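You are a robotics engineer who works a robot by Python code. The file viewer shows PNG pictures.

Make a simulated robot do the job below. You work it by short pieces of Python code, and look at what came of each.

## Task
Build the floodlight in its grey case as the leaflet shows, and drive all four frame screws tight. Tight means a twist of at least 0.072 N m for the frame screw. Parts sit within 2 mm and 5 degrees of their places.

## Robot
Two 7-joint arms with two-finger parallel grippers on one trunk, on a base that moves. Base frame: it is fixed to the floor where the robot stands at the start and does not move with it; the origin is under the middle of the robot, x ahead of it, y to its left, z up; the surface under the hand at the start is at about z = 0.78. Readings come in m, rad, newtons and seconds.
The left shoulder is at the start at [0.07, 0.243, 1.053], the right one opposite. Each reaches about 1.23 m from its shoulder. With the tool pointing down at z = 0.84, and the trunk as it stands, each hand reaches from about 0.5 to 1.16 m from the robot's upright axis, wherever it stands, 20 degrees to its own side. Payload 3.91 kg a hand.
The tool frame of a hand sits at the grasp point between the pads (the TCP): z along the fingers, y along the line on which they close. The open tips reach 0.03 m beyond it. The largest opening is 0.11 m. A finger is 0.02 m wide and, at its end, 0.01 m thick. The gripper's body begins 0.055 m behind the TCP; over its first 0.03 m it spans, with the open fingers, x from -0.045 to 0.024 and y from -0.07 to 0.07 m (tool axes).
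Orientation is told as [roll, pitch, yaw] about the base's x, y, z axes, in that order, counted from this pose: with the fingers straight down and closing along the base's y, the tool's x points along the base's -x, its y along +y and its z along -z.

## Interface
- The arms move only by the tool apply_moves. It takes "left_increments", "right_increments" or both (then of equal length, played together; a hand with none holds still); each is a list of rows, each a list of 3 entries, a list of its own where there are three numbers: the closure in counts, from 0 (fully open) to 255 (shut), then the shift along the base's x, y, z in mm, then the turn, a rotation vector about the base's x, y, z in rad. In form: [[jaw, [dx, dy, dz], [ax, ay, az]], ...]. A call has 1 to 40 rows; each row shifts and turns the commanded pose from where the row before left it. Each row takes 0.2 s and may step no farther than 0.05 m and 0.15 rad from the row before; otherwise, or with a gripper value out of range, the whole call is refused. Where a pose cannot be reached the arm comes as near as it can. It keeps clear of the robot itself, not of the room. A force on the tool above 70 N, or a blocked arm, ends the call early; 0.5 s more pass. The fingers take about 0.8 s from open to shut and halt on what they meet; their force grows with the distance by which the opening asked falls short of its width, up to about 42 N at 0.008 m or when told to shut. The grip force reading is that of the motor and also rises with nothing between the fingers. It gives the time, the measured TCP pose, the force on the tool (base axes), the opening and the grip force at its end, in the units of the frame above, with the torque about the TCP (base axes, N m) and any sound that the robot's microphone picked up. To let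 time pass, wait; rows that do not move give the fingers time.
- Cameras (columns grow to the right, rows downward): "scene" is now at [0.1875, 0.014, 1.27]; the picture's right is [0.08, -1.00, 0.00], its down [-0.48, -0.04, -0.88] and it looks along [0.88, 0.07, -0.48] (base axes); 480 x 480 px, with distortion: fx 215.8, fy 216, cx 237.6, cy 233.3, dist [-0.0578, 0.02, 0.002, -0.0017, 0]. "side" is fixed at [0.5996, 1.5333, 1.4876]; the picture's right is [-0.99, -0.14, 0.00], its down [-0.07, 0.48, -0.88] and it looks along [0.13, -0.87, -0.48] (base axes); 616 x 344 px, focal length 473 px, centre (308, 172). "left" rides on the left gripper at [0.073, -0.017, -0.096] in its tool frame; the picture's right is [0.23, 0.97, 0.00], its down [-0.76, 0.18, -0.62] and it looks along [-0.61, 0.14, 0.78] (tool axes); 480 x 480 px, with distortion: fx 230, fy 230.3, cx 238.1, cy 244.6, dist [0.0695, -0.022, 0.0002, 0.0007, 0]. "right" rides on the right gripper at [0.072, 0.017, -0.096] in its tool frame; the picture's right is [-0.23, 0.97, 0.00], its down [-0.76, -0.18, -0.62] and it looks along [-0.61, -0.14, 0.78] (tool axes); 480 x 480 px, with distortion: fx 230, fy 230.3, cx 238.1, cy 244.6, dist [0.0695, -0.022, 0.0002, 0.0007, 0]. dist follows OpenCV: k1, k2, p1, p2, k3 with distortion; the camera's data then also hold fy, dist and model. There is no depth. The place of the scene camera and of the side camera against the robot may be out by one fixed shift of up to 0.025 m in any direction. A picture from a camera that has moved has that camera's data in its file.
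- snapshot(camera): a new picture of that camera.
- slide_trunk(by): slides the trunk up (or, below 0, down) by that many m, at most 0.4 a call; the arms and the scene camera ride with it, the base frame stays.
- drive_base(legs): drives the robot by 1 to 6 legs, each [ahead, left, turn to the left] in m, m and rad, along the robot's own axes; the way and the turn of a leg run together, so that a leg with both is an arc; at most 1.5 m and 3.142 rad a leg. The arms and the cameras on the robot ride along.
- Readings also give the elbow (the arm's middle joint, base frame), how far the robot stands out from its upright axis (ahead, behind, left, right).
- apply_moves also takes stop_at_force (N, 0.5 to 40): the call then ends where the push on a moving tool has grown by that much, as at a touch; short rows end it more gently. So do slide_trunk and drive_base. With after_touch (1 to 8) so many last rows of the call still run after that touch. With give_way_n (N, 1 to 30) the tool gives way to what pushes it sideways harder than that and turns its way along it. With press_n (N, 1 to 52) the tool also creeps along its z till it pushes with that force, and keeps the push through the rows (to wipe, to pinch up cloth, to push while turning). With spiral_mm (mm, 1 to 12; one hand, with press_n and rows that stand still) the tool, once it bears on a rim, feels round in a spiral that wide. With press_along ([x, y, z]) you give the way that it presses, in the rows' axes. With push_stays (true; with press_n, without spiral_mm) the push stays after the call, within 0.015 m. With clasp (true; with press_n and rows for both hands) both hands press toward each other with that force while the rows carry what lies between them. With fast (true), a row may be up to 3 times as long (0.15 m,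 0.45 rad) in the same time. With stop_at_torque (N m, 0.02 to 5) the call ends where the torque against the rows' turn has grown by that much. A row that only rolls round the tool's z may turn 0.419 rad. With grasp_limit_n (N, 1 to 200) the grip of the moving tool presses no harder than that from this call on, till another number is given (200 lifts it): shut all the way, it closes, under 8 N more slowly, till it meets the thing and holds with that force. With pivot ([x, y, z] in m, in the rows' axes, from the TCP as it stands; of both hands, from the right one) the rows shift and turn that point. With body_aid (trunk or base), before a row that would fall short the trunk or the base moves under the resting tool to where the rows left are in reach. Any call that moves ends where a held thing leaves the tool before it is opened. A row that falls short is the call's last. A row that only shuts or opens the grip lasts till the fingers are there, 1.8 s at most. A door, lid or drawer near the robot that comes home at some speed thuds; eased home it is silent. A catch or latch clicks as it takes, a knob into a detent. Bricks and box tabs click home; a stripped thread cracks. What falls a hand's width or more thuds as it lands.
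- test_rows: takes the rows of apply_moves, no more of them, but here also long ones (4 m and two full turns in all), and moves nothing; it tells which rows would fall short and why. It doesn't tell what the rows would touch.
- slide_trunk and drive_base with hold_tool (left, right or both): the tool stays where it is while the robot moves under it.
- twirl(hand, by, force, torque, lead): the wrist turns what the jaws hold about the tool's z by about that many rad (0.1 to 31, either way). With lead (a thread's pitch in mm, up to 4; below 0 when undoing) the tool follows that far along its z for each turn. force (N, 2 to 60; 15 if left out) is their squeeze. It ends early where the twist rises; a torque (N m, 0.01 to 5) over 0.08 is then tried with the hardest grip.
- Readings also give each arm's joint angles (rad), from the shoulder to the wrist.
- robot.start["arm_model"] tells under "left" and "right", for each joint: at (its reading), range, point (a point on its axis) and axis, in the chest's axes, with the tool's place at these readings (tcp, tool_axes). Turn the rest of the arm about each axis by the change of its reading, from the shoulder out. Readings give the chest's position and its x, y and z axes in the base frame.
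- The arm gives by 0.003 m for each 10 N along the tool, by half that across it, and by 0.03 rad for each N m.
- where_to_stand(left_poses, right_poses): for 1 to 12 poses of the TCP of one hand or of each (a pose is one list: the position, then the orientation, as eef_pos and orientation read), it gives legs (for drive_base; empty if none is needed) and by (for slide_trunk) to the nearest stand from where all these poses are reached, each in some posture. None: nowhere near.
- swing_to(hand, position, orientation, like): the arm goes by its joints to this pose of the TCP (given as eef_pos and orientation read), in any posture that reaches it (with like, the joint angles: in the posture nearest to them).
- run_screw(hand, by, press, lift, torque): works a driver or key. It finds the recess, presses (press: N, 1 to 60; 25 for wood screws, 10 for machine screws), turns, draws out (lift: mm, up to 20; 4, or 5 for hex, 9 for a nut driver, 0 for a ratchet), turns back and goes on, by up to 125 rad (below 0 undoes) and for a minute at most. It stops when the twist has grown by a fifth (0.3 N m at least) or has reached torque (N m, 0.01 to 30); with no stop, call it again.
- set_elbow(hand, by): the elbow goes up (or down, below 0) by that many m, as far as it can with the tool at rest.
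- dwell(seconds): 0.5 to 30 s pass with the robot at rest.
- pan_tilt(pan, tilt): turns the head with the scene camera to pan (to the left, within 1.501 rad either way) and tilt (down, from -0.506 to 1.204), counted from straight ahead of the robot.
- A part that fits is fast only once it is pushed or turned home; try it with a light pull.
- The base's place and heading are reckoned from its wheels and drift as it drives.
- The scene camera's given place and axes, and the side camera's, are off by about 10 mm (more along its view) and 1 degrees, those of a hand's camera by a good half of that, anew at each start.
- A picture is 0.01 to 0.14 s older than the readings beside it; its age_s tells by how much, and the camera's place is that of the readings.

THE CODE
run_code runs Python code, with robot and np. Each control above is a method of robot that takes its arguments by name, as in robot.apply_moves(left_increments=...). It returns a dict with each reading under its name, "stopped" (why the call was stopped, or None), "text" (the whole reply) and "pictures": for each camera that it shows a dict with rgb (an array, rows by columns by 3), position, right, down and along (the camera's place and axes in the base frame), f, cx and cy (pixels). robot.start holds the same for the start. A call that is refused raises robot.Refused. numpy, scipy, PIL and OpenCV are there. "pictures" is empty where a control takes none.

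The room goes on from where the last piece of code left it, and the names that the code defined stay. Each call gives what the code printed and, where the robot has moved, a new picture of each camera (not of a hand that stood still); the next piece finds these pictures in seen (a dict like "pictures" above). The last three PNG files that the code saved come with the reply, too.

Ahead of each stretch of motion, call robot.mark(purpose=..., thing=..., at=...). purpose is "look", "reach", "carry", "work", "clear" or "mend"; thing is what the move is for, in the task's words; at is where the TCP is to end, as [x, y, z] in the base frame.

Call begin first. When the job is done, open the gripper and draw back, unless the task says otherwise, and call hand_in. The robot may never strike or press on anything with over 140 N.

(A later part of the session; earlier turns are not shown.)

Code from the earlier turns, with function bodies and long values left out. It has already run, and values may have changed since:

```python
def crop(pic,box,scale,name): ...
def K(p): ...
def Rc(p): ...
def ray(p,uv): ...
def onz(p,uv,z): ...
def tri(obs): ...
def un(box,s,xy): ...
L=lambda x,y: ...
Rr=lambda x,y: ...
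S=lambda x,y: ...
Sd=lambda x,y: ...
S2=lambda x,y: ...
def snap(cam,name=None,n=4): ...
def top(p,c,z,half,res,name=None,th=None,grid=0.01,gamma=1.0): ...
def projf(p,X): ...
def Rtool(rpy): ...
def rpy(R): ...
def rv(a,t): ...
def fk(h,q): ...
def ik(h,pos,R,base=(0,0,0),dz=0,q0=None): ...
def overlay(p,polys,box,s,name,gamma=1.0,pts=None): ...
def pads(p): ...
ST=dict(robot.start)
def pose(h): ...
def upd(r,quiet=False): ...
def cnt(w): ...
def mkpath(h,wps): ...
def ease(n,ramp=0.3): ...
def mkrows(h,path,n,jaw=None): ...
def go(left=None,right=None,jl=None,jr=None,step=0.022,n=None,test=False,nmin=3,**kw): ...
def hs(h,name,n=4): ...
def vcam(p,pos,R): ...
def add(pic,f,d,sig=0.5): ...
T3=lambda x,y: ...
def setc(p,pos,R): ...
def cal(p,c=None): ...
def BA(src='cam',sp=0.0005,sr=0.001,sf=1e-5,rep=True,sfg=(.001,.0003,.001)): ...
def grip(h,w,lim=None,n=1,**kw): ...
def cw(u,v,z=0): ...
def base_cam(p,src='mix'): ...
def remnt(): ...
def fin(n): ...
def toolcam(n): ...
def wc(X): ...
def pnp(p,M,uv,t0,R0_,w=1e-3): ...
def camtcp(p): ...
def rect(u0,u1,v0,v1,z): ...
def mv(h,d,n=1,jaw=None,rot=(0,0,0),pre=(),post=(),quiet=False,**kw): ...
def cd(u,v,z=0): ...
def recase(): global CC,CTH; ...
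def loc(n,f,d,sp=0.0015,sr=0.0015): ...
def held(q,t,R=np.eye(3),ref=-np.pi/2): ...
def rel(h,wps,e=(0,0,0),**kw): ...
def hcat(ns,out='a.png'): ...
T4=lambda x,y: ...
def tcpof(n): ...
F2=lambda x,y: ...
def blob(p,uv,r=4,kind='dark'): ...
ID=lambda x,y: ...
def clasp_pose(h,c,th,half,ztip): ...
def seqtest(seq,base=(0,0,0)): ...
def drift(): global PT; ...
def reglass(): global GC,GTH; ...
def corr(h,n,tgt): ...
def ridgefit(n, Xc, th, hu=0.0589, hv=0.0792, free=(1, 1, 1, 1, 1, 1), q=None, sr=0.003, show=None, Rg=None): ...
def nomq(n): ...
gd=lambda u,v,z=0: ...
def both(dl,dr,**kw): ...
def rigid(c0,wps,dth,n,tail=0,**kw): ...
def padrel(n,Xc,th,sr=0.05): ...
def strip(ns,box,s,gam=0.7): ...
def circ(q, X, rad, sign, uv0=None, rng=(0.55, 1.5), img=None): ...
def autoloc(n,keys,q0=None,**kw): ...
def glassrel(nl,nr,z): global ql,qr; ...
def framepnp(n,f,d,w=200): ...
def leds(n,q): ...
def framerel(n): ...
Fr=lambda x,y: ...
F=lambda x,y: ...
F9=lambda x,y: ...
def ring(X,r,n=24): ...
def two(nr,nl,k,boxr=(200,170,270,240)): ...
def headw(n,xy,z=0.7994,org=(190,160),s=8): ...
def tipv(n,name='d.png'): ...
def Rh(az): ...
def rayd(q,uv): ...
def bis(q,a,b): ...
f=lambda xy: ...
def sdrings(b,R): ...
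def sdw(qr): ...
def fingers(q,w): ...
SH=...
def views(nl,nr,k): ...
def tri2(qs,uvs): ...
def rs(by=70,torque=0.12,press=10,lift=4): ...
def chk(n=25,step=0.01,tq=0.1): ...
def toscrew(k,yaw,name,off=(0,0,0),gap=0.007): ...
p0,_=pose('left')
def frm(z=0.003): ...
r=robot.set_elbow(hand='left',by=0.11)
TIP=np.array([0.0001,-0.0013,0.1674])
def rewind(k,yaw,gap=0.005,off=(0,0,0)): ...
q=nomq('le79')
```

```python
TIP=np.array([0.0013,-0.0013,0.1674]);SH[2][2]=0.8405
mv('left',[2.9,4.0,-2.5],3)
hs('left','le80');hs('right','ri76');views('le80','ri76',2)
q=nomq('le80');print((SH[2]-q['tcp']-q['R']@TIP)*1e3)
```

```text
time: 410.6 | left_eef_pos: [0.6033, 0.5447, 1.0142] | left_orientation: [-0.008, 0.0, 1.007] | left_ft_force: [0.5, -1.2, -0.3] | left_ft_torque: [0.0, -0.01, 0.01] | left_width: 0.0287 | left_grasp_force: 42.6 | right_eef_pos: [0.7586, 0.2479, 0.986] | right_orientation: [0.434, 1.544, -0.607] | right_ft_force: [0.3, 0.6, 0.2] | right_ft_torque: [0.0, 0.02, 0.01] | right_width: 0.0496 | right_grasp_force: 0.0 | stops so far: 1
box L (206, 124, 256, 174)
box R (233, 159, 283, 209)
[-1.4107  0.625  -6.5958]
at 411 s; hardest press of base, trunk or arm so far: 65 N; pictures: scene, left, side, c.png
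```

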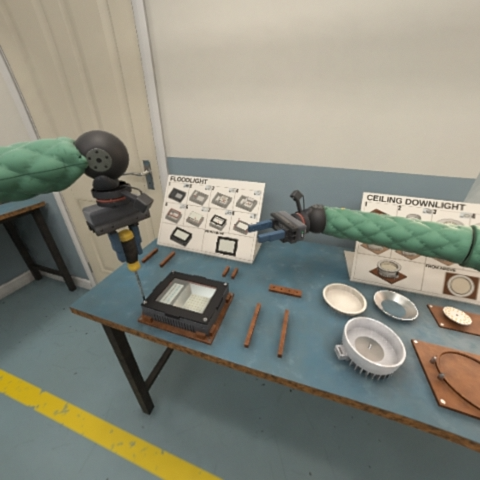

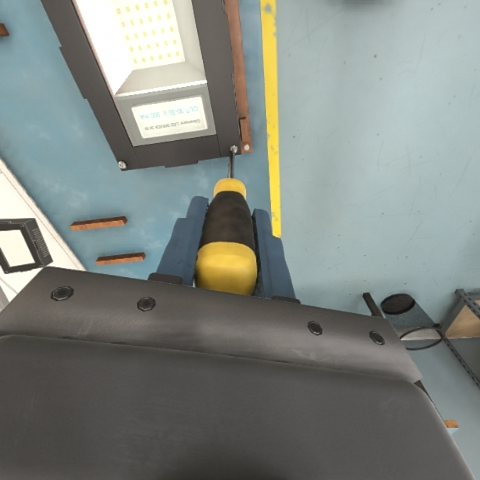

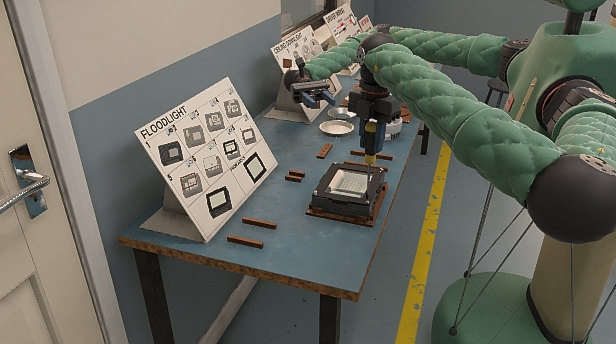

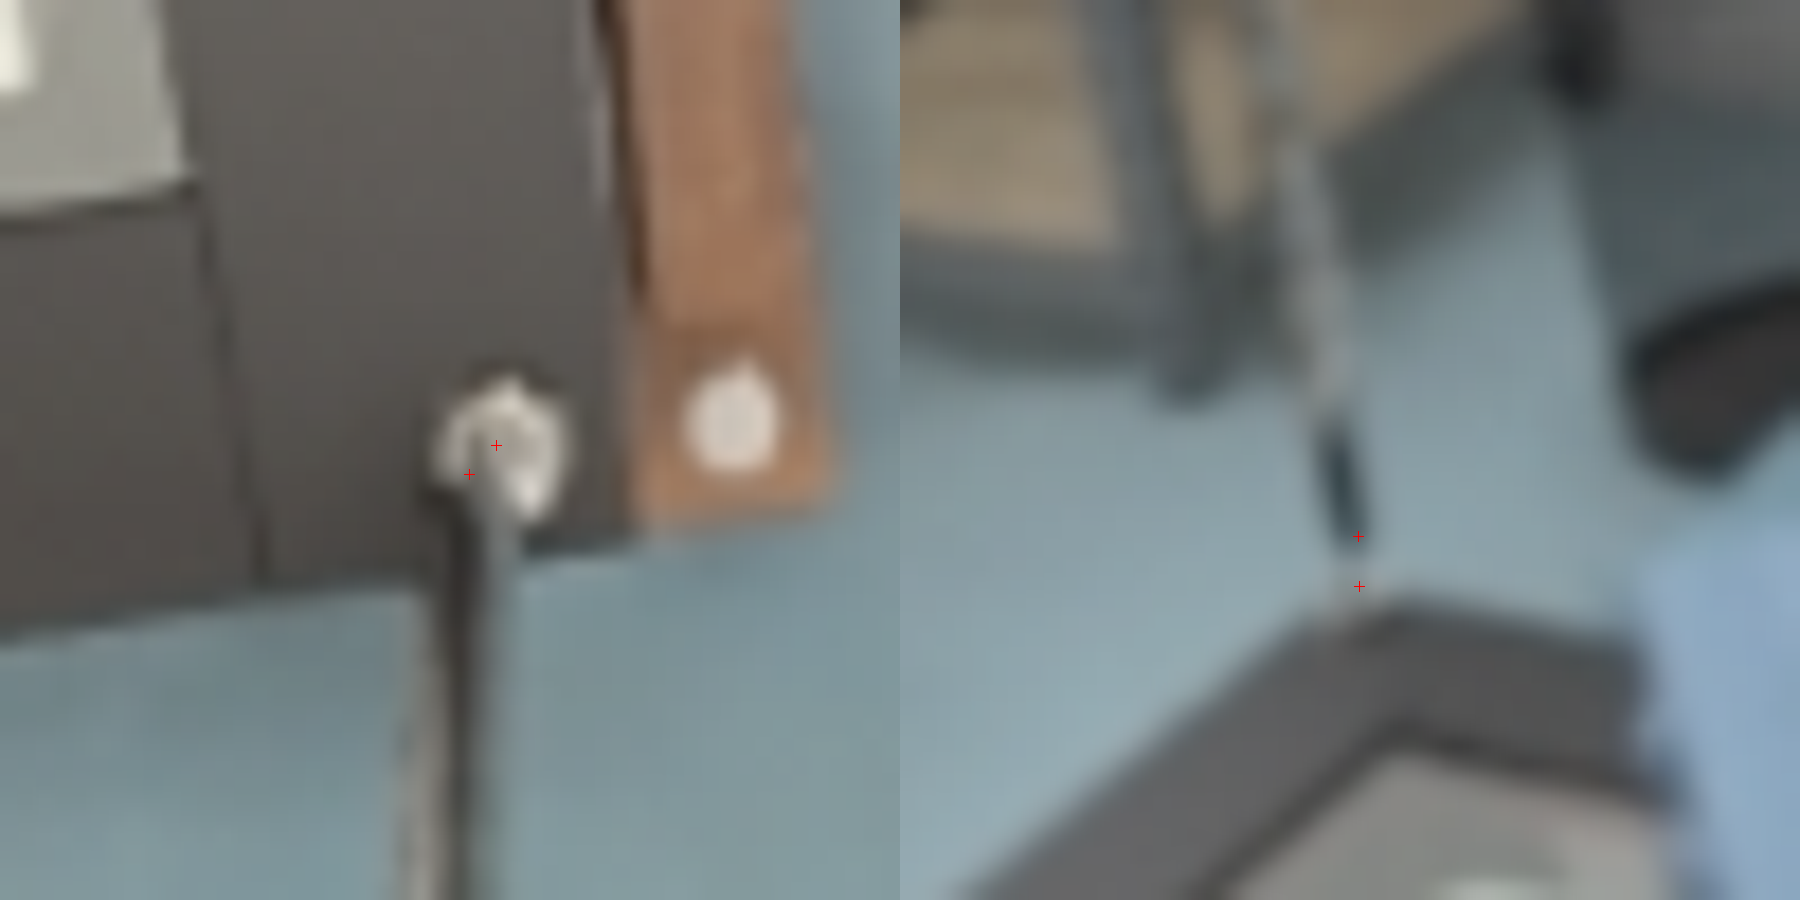

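```python
mv('left',[-0.7,0.6,-1.2],3)
hs('left','le81');hs('right','ri77');views('le81','ri77',2);import shutil;shutil.move('c.png','d.png')
q=nomq('le81');er=(SH[2]-q['tcp']-q['R']@TIP)*1e3;print(er)
if np.linalg.norm(er[:2])<1.2:
    r=rs()
    hs('left','le82');hs('right','ri78');views('le82','ri78',2)
    q=nomq('le82');print((SH[2]-q['tcp']-q['R']@TIP)*1e3)
```

```text
time: 411.5 | left_eef_pos: [0.6025, 0.5444, 1.012] | left_orientation: [-0.008, 0.0, 1.007] | left_ft_force: [0.6, -0.6, -0.9] | left_ft_torque: [-0.02, -0.02, -0.02] | left_width: 0.0287 | left_grasp_force: 42.5 | right_eef_pos: [0.7585, 0.2478, 0.9861] | right_orientation: [0.436, 1.547, -0.605] | right_ft_force: [-0.2, -0.2, -0.1] | right_ft_torque: [0.03, -0.03, 0.0] | right_width: 0.0496 | right_grasp_force: 0.0 | stops so far: 1
box L (206, 124, 256, 174)
box R (233, 159, 283, 209)
[-0.5664  0.1743 -4.2707]
time: 465.8
left_eef_pos: [0.6054, 0.5432, 1.0047]
left_orientation: [-0.008, -0.017, -1.568]
left_ft_force: [-0.9, 0.4, -0.8]
left_ft_torque: [0.02, -0.01, -0.01]
left_width: 0.0287
left_grasp_force: 42.1
left_joint angles: [1.503, 1.133, -1.145, 2.267, 1.794, -1.854, -0.461]
left_elbow: [0.3517, 0.9542, 1.0477]
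chest position: [0.0691, 0.2197, 1.0502]
hardest press of base, trunk or arm so far: 65 N
stops so far: 1
turned: 11.467
stopped: the twist has grown
box L (206, 124, 256, 174)
box R (232, 159, 282, 209)
[ 0.2936 -0.072   3.0476]
at 466 s; hardest press of base, trunk or arm so far: 65 N; pictures: scene, left, side, d.png, c.png
```

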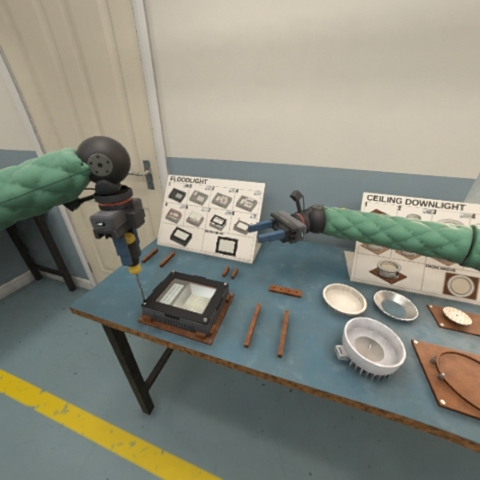

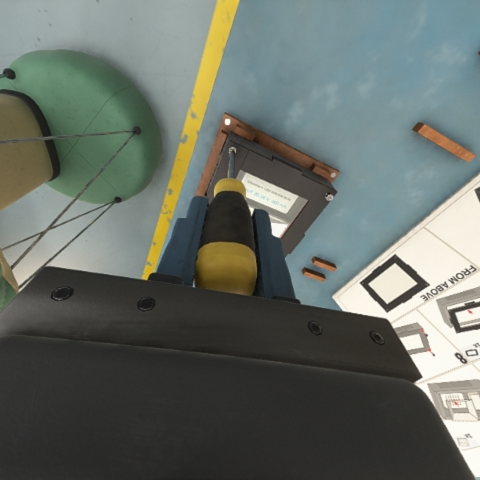

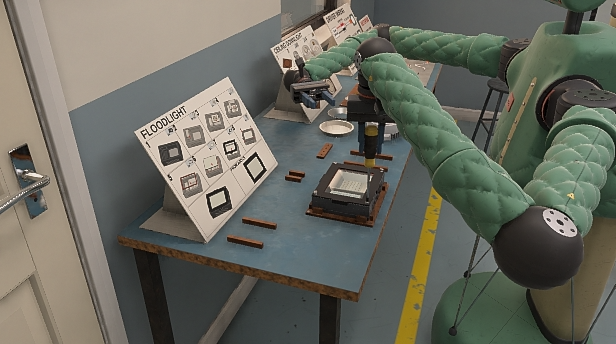

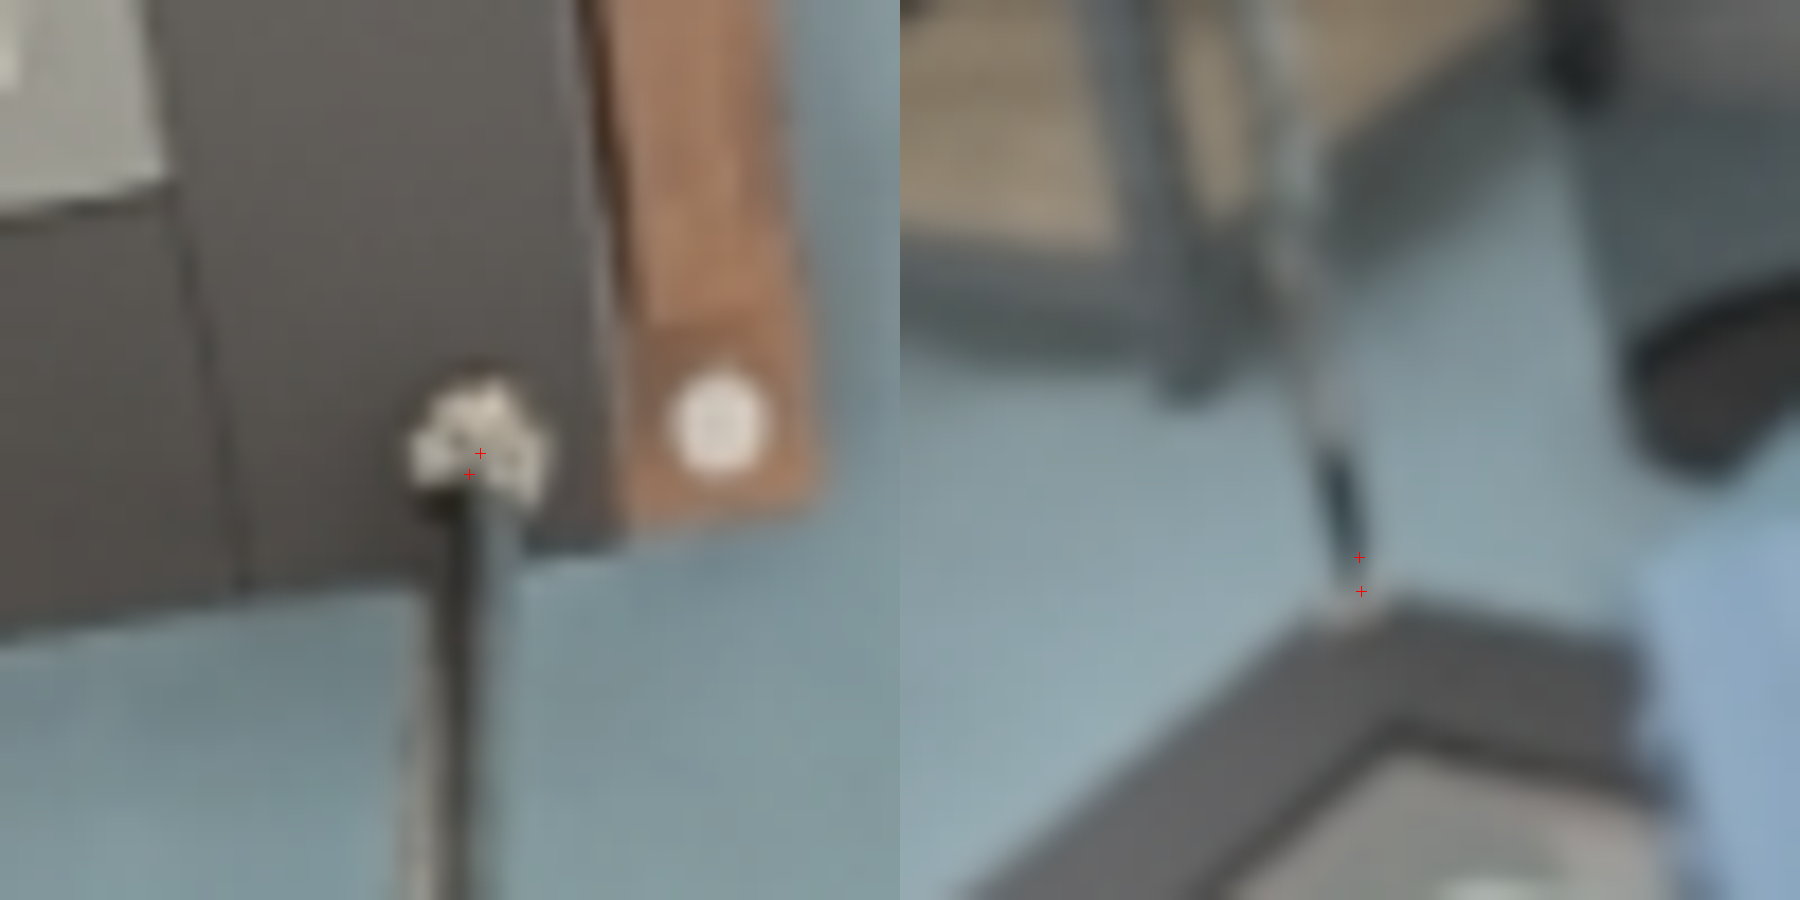

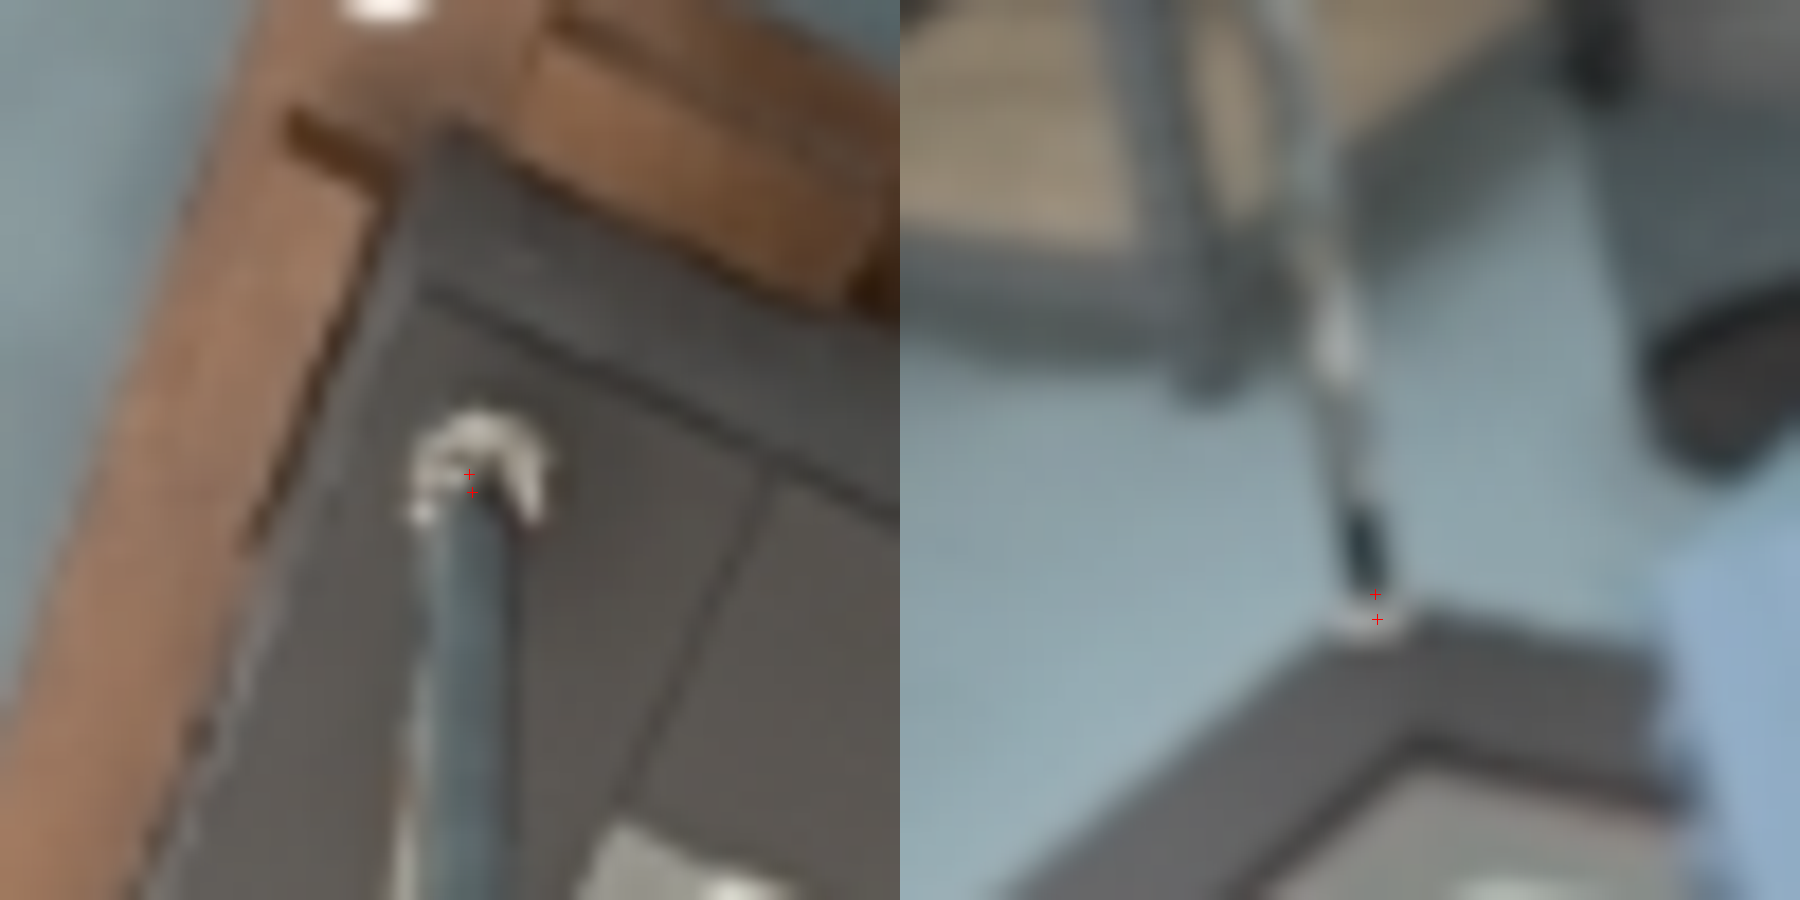

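```python
chk()
if ST['stopped'] and 'torque grew' in ST['stopped']:
    tg=toscrew(3,1.1,'frame screw 4 (back left)',gap=0.006)
    hs('left','le83');hs('right','ri79');views('le83','ri79',3)
    q=nomq('le83');print((SH[3]-q['tcp']-q['R']@TIP)*1e3,ST['left_elbow'],ST['left_joint angles'])
```

```text
time: 468.9
left_eef_pos: [0.6057, 0.5433, 1.0047]
left_orientation: [-0.012, -0.018, -1.627]
left_ft_force: [0.8, 1.3, -0.9]
left_ft_torque: [0.06, 0.07, 0.07]
left_width: 0.0287
left_grasp_force: 41.9
left_joint angles: [1.497, 1.131, -1.138, 2.265, 1.794, -1.857, -0.518]
left_elbow: [0.3524, 0.9532, 1.0478]
left joints allow a turn about the tool's z of: [2.443, -3.491]
chest position: [0.0692, 0.2197, 1.0501]
hardest press of base, trunk or arm so far: 65 N
stops so far: 1
stopped in row 10 (left hand): the torque grew by the amount asked; the commanded pose is now the measured one
turned 0.0589980753497115
33 [(np.float64(8.2), np.float64(0.122))] every row is in reach
time: 475.8 | left_eef_pos: [0.734, 0.5189, 1.0158] | left_orientation: [0.008, 0.003, 1.106] | left_ft_force: [1.1, -0.6, -0.9] | left_ft_torque: [0.0, -0.02, 0.02] | left_width: 0.0287 | left_grasp_force: 42.0 | right_eef_pos: [0.7586, 0.2476, 0.9861] | right_orientation: [0.442, 1.546, -0.601] | right_ft_force: [-0.3, -0.1, 0.2] | right_ft_torque: [0.01, 0.01, -0.01] | right_width: 0.0496 | right_grasp_force: 0.1 | stops so far: 1
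[0.734  0.5185 1.0161]
box L (206, 124, 256, 174)
box R (297, 169, 347, 219)
[ 2.1579  0.7867 -6.1671] [0.4267, 0.9032, 1.0924] [1.677, 0.962, -1.377, 1.986, 1.742, -1.801, 2.103]
at 476 s; hardest press of base, trunk or arm so far: 65 N; pictures: scene, left, side, c.png
```

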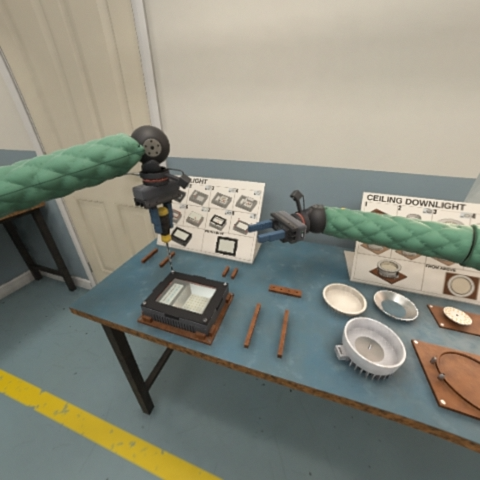

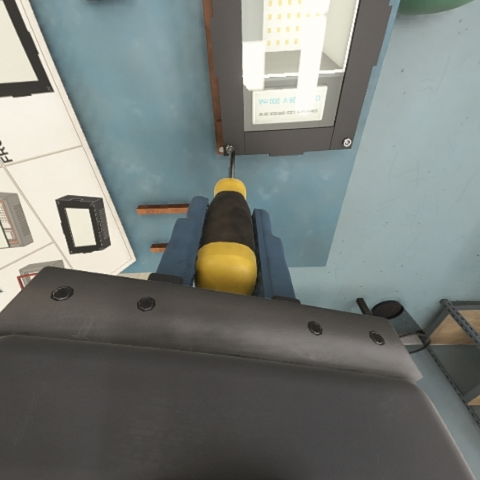

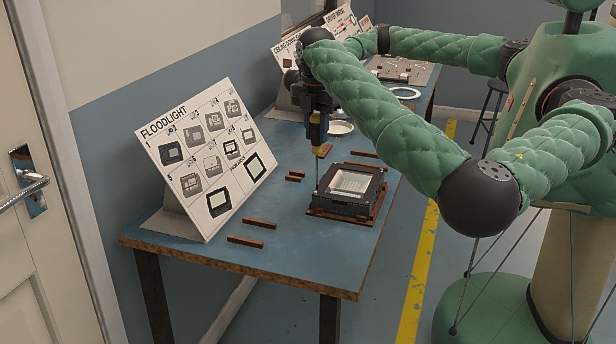

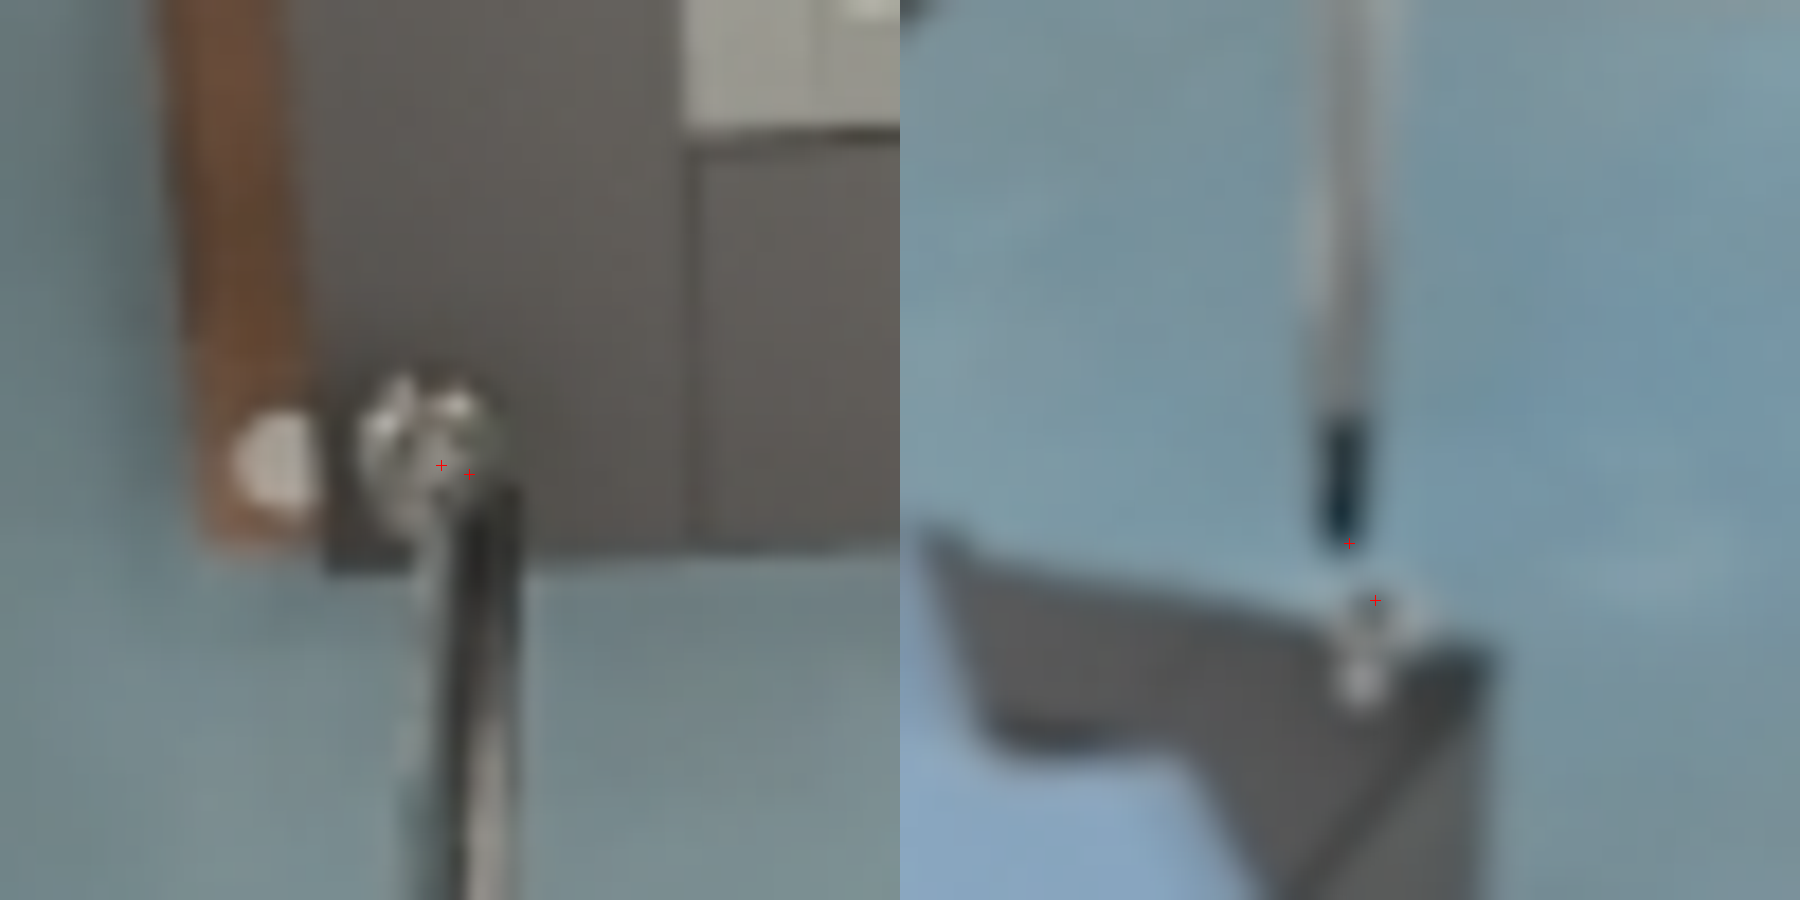

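```python
SH[3]=SH[3]+[0.0005,-0.0006,0]
r=robot.set_elbow(hand='left',by=0.12);upd(r,True);print(ST['left_elbow'],ST['left_joint angles'])
def err(k,n):
    hs('left',n);q=nomq(n);p,R=pose('left');a=(SH[k]-q['tcp']-q['R']@TIP)*1e3;b=(SH[k]-p-R@TIP)*1e3;print('err',a.round(1),b.round(1));return (a+b)/2
er=err(3,'le84')
mv('left',[er[0]*0.85,er[1]*0.85,-1.0],3)
er=err(3,'le85');hs('right','ri80');views('le85','ri80',3)
```

```text
[0.3995, 0.8966, 1.2146] [2.093, 0.946, -1.895, 1.986, 1.883, -1.55, 2.04]
err [ 2.7  0.3 -5.9] [ 1.9 -0.9 -5.4]
time: 478.4 | left_eef_pos: [0.735, 0.5182, 1.0159] | left_orientation: [0.006, 0.003, 1.106] | left_ft_force: [-1.0, -0.4, -1.3] | left_ft_torque: [0.0, 0.0, -0.02] | left_width: 0.0287 | left_grasp_force: 42.4 | right_eef_pos: [0.7586, 0.2476, 0.9861] | right_orientation: [0.444, 1.547, -0.595] | right_ft_force: [-0.2, -0.6, -0.5] | right_ft_torque: [-0.01, -0.02, -0.02] | right_width: 0.0496 | right_grasp_force: 0.1 | stops so far: 1
err [ 0.1  0.4 -5.6] [ 0.6 -0.3 -5.8]
box L (206, 124, 256, 174)
box R (298, 170, 348, 220)
at 478 s; hardest press of base, trunk or arm so far: 65 N; pictures: scene, side, c.png
```

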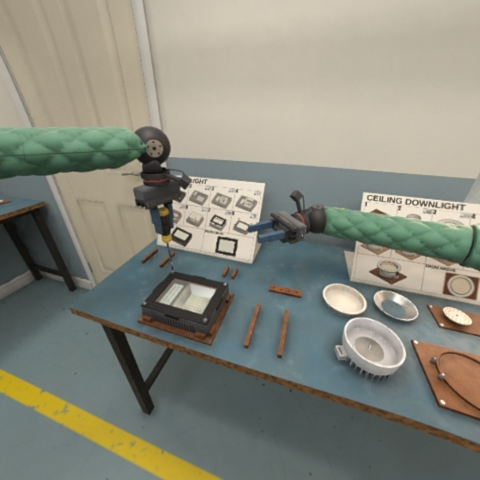

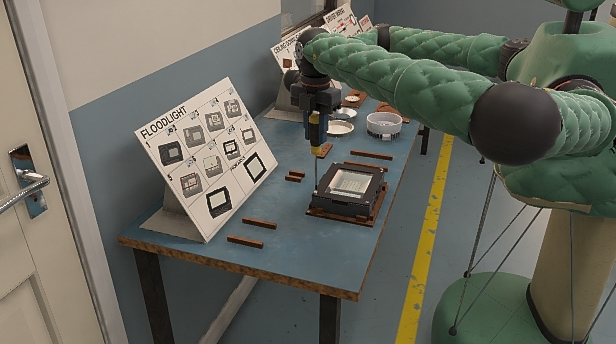

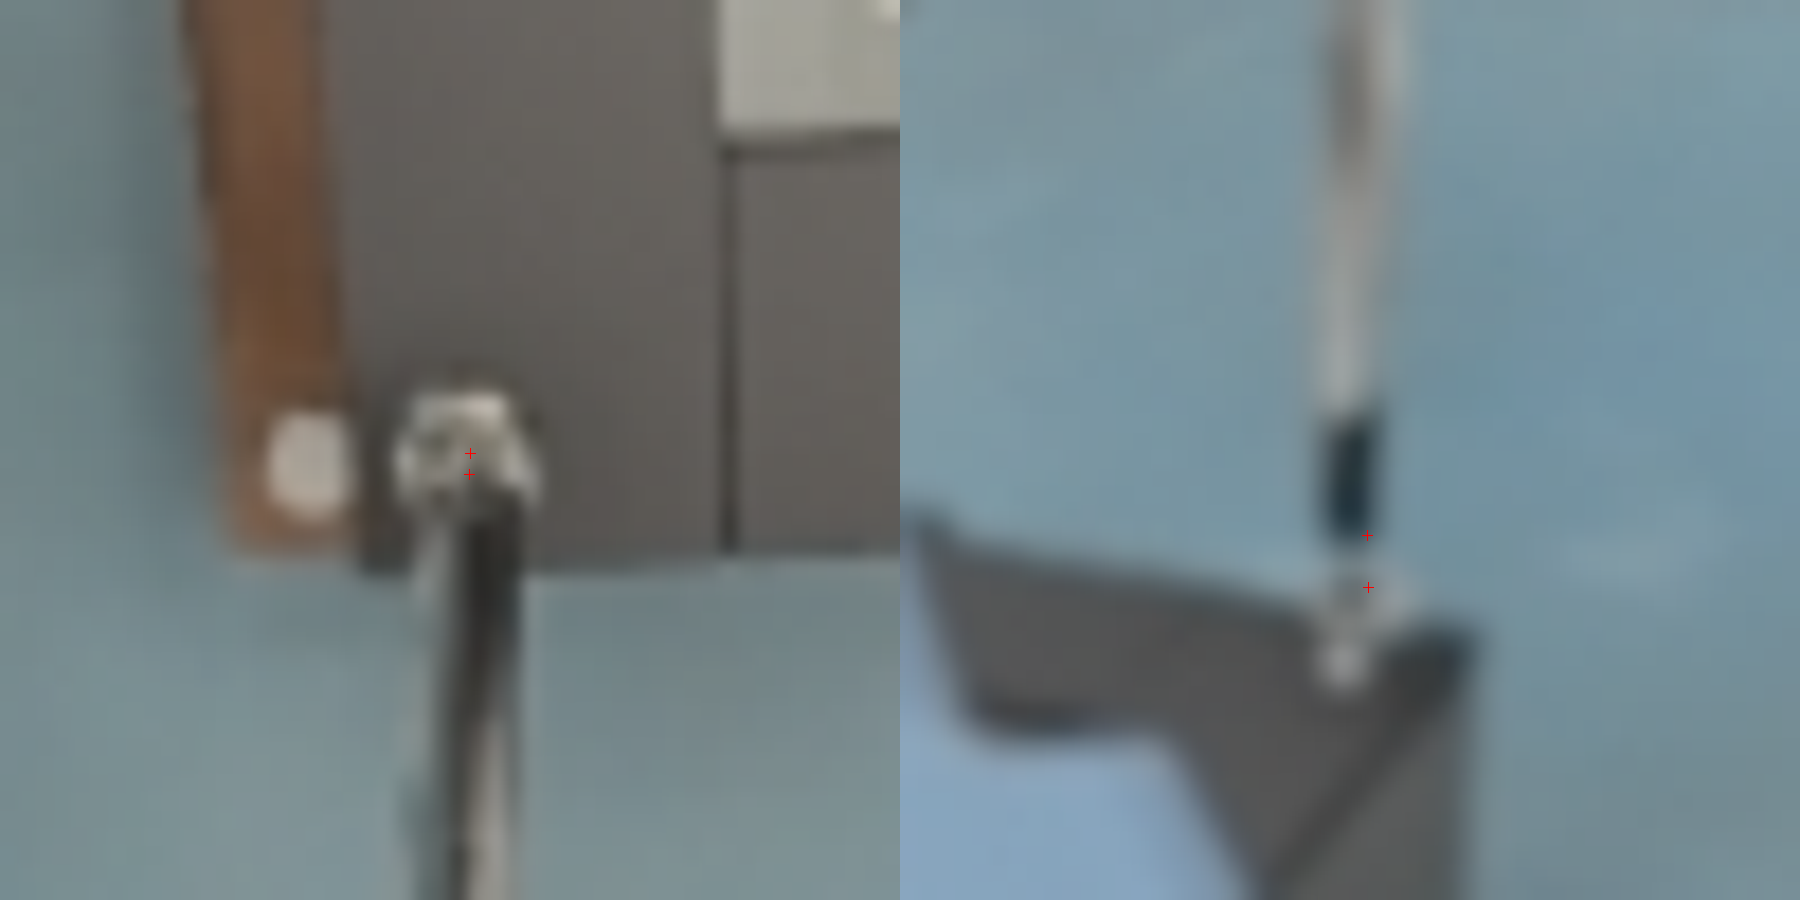

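```python
p0,_=pose('left')
robot.mark(purpose='work',thing='frame screw 4 (back left)',at=[p0[0],p0[1],1.005])
r=rs()
er=err(3,'le86');hs('right','ri81');views('le86','ri81',3)
```

```text
time: 542.1
left_eef_pos: [0.7368, 0.5192, 1.012]
left_orientation: [0.003, -0.022, 3.114]
left_ft_force: [-0.4, 0.4, -0.9]
left_ft_torque: [0.0, -0.02, -0.02]
left_width: 0.0287
left_grasp_force: 41.8
left_joint angles: [1.529, 0.932, -1.201, 1.976, 1.695, -1.895, -2.164]
left_elbow: [0.4438, 0.8961, 1.0485]
chest position: [0.07, 0.2192, 1.0506]
hardest press of base, trunk or arm so far: 65 N
stops so far: 1
turned: 10.751
err [-0.3 -3.  -2.4] [ 0.7 -3.9 -1.9]
box L (206, 124, 256, 174)
box R (298, 170, 348, 220)
at 542 s; hardest press of base, trunk or arm so far: 65 N; pictures: scene, left, side, c.png
```

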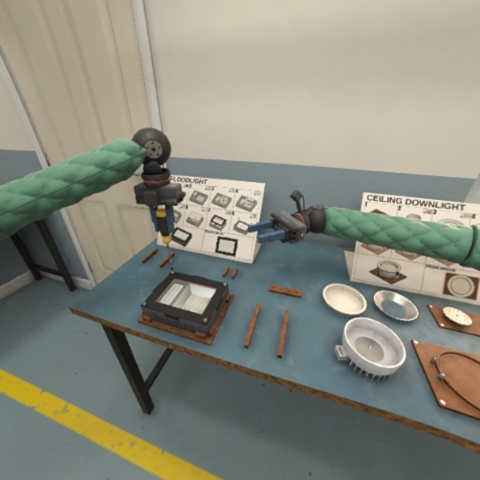

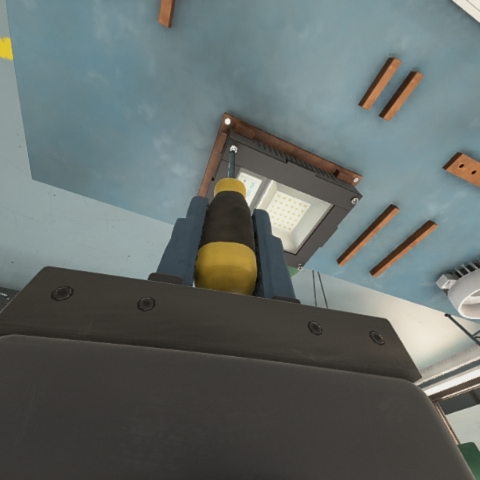

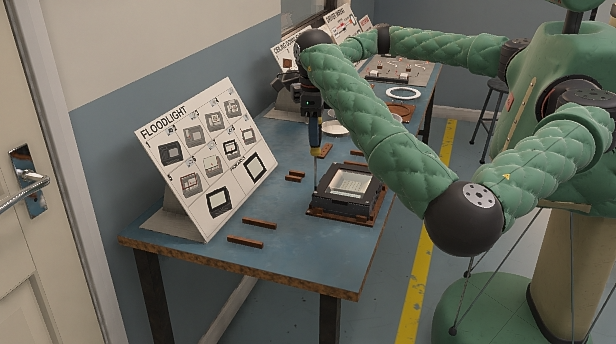

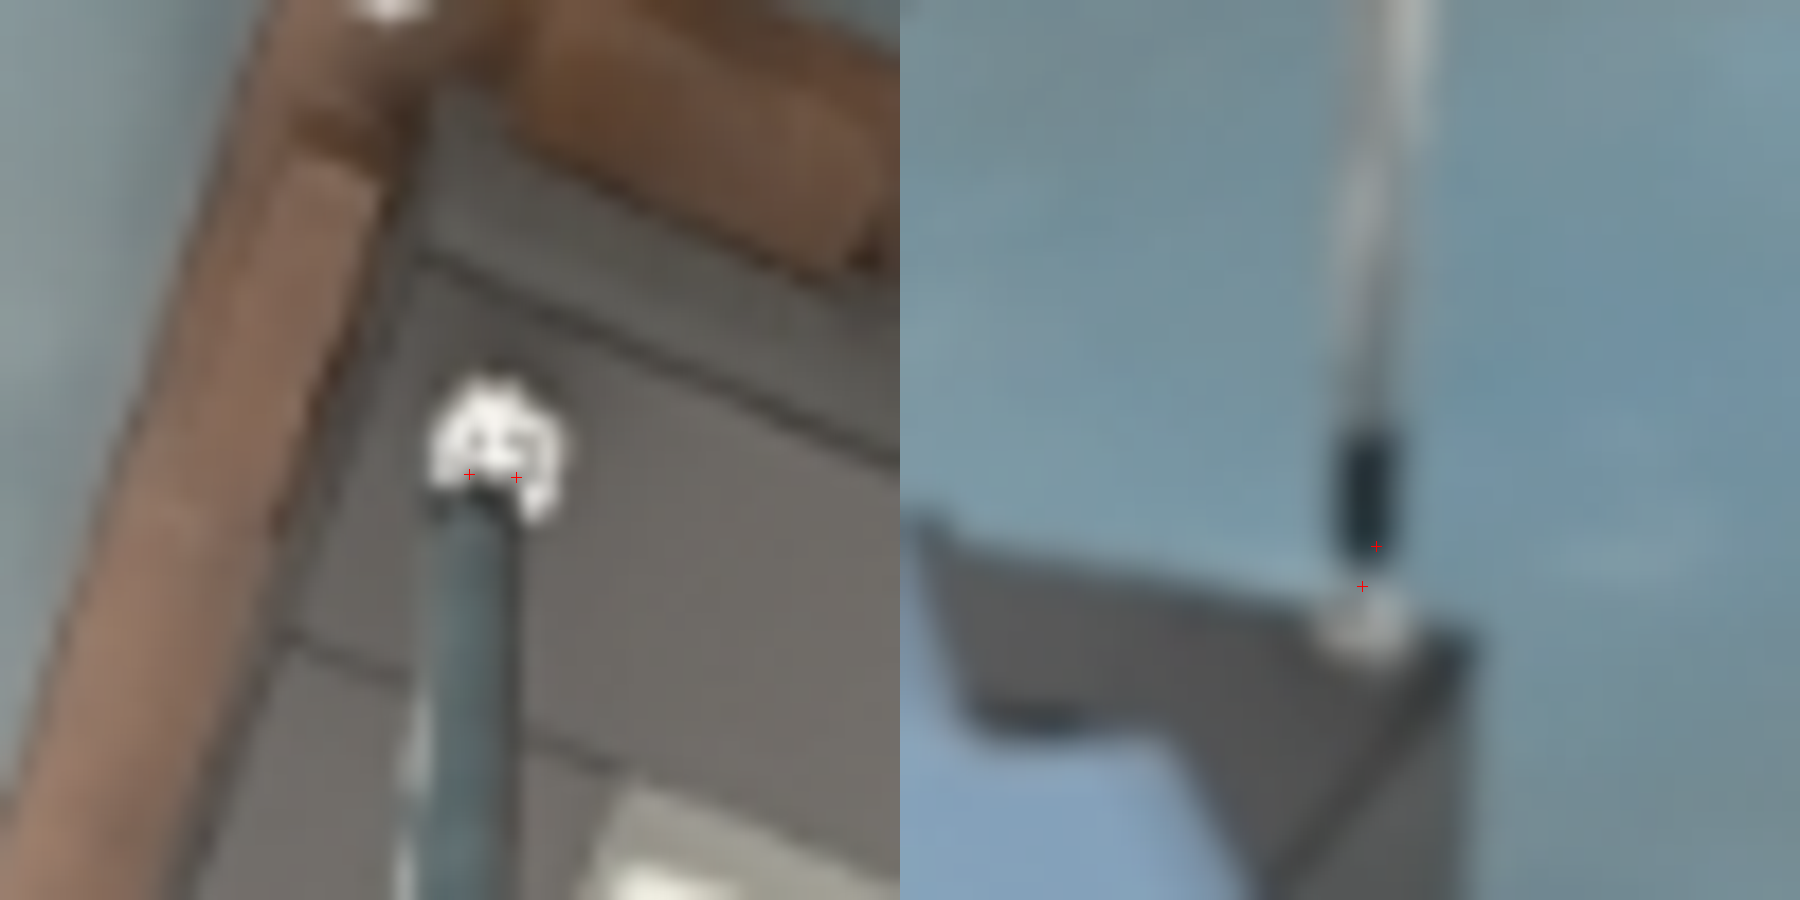

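```python
SH[3]=np.array([0.7348,0.5168,0.840])
r=rs()
er=err(3,'le87');hs('right','ri82');views('le87','ri82',3)
```

```text
time: 588.0
left_eef_pos: [0.7359, 0.5184, 1.0045]
left_orientation: [-0.002, 0.0, 0.036]
left_ft_force: [-0.7, -1.1, 0.0]
left_ft_torque: [-0.06, -0.07, 0.0]
left_width: 0.0287
left_grasp_force: 41.9
left_joint angles: [1.689, 0.967, -1.419, 1.991, 1.728, -1.765, 1.025]
left_elbow: [0.429, 0.9041, 1.0955]
chest position: [0.0699, 0.2189, 1.0511]
hardest press of base, trunk or arm so far: 65 N
stops so far: 1
turned: 12.828
stopped: the twist has grown
err [0.5 0.1 2.9] [0.1 0.1 2.9]
box L (206, 124, 256, 174)
box R (298, 171, 348, 221)
at 588 s; hardest press of base, trunk or arm so far: 65 N; pictures: scene, left, side, c.png
```

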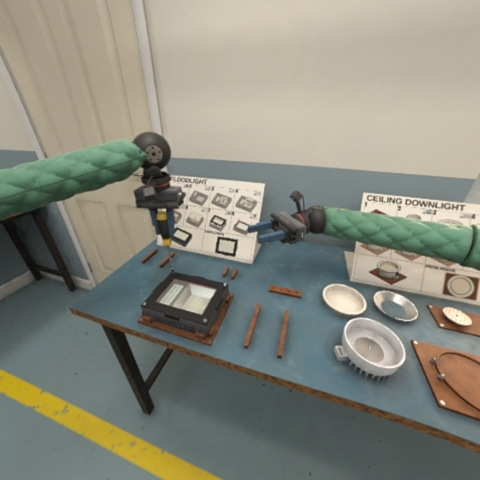

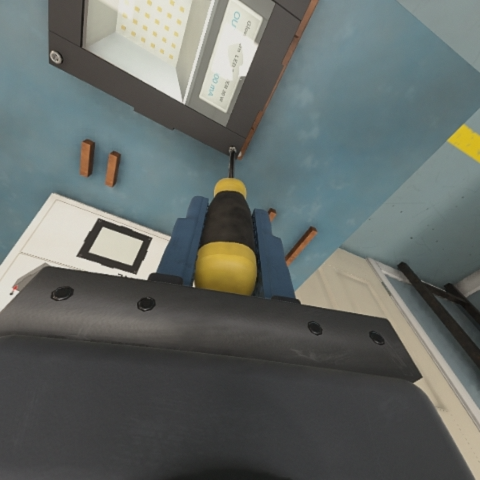

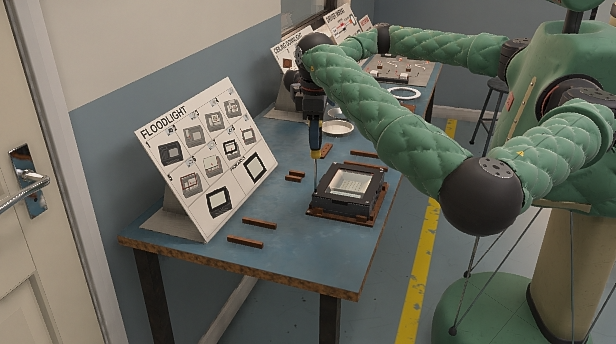

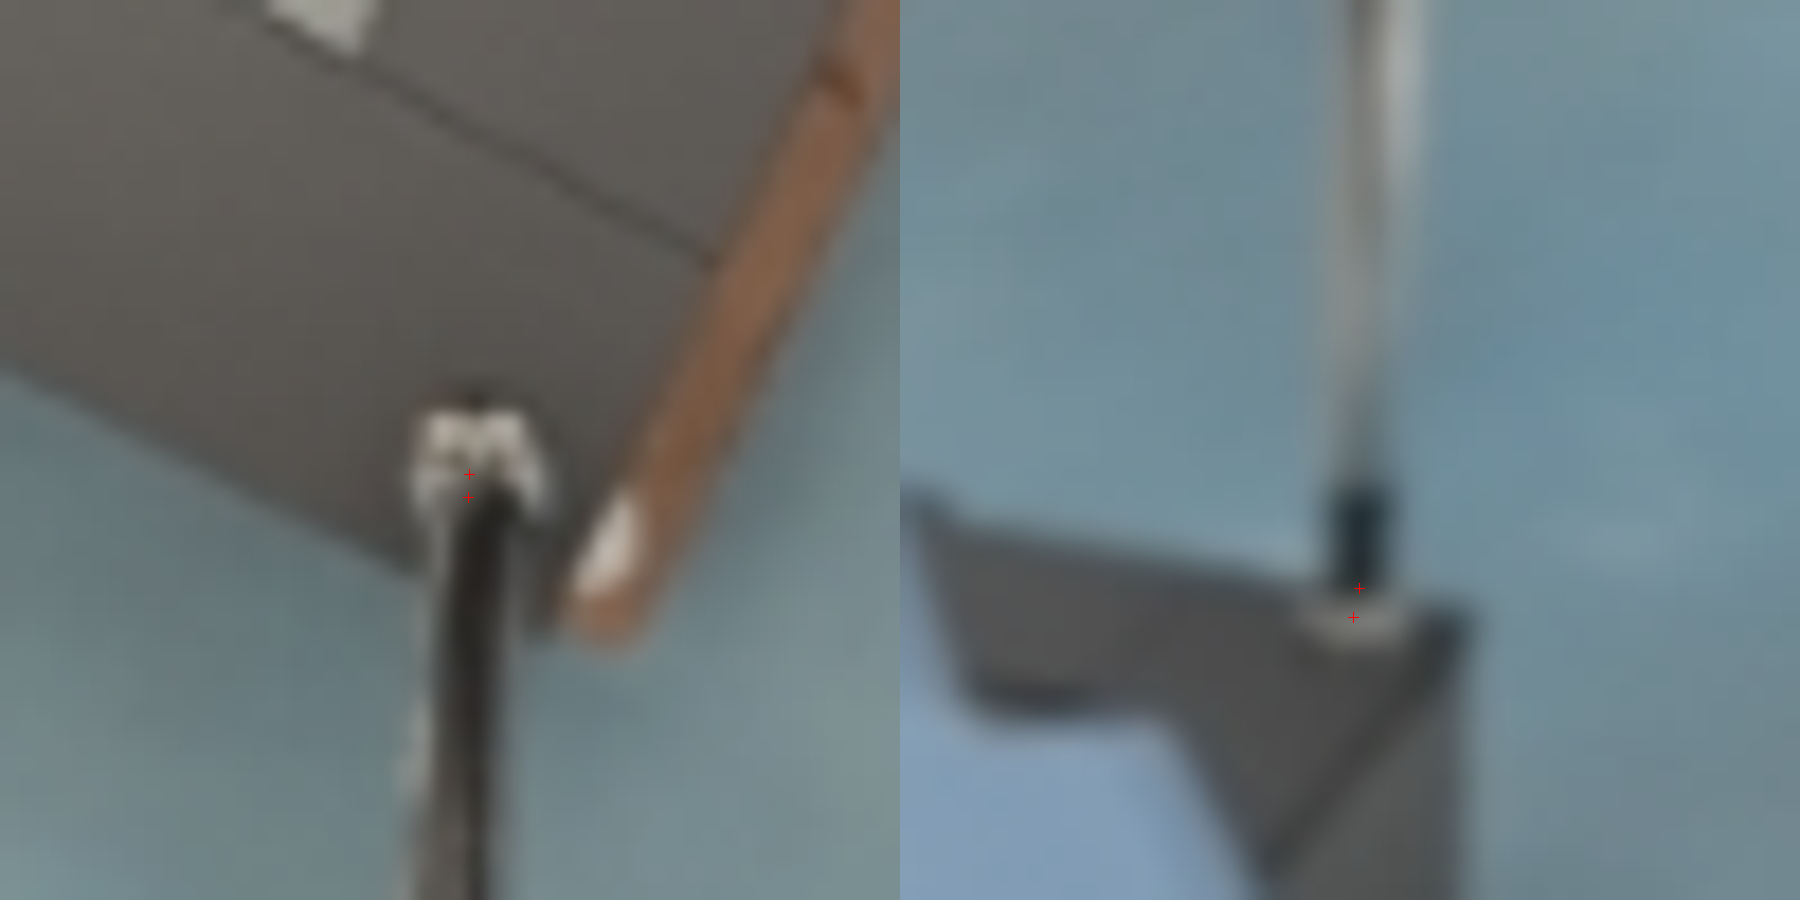

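```python
chk()
if ST['stopped'] and 'torque grew' in ST['stopped']:
    tg=toscrew(1,0.8,'frame screw 3 (front right)',gap=0.006,off=(0.0008,0.0003,0))
    er=err(1,'le88');hs('right','ri83');views('le88','ri83',1)
    print(ST['left_elbow'],ST['left_joint angles'])
```

```text
time: 593.0
left_eef_pos: [0.7367, 0.5168, 1.0041]
left_orientation: [0.007, 0.006, -0.082]
left_ft_force: [-0.5, -0.1, -1.5]
left_ft_torque: [0.0, 0.01, 0.03]
left_width: 0.0287
left_grasp_force: 42.3
left_joint angles: [1.681, 0.96, -1.408, 1.988, 1.724, -1.778, 0.909]
left_elbow: [0.4307, 0.9038, 1.0955]
left joints allow a turn about the tool's z of: [3.84, -2.094]
chest position: [0.0699, 0.219, 1.051]
hardest press of base, trunk or arm so far: 65 N
stops so far: 1
stopped in row 17 (left hand): the torque grew by the amount asked; the commanded pose is now the measured one
turned 0.11801468893046822
12 [(np.float64(35.3), np.float64(0.117))] every row is in reach
time: 596.3 | left_eef_pos: [0.5709, 0.3728, 1.0167] | left_orientation: [0.004, -0.006, 0.791] | left_ft_force: [0.1, -0.1, -0.3] | left_ft_torque: [0.0, -0.01, 0.02] | left_width: 0.0287 | left_grasp_force: 42.0 | right_eef_pos: [0.7598, 0.2453, 0.9851] | right_orientation: [0.469, 1.545, -0.573] | right_ft_force: [0.2, -0.3, -0.9] | right_ft_torque: [0.0, -0.03, 0.01] | right_width: 0.0496 | right_grasp_force: 0.0 | stops so far: 1
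[0.5715 0.3727 1.0161]
err [-0.5 -0.8 -6.6] [-0.4 -1.5 -6.6]
box L (206, 124, 256, 174)
box R (168, 208, 218, 258)
[0.4738, 0.8601, 1.1417] [1.791, 0.831, -1.426, 2.328, 1.88, -1.693, 2.264]
at 596 s; hardest press of base, trunk or arm so far: 65 N; pictures: scene, left, side, c.png
```

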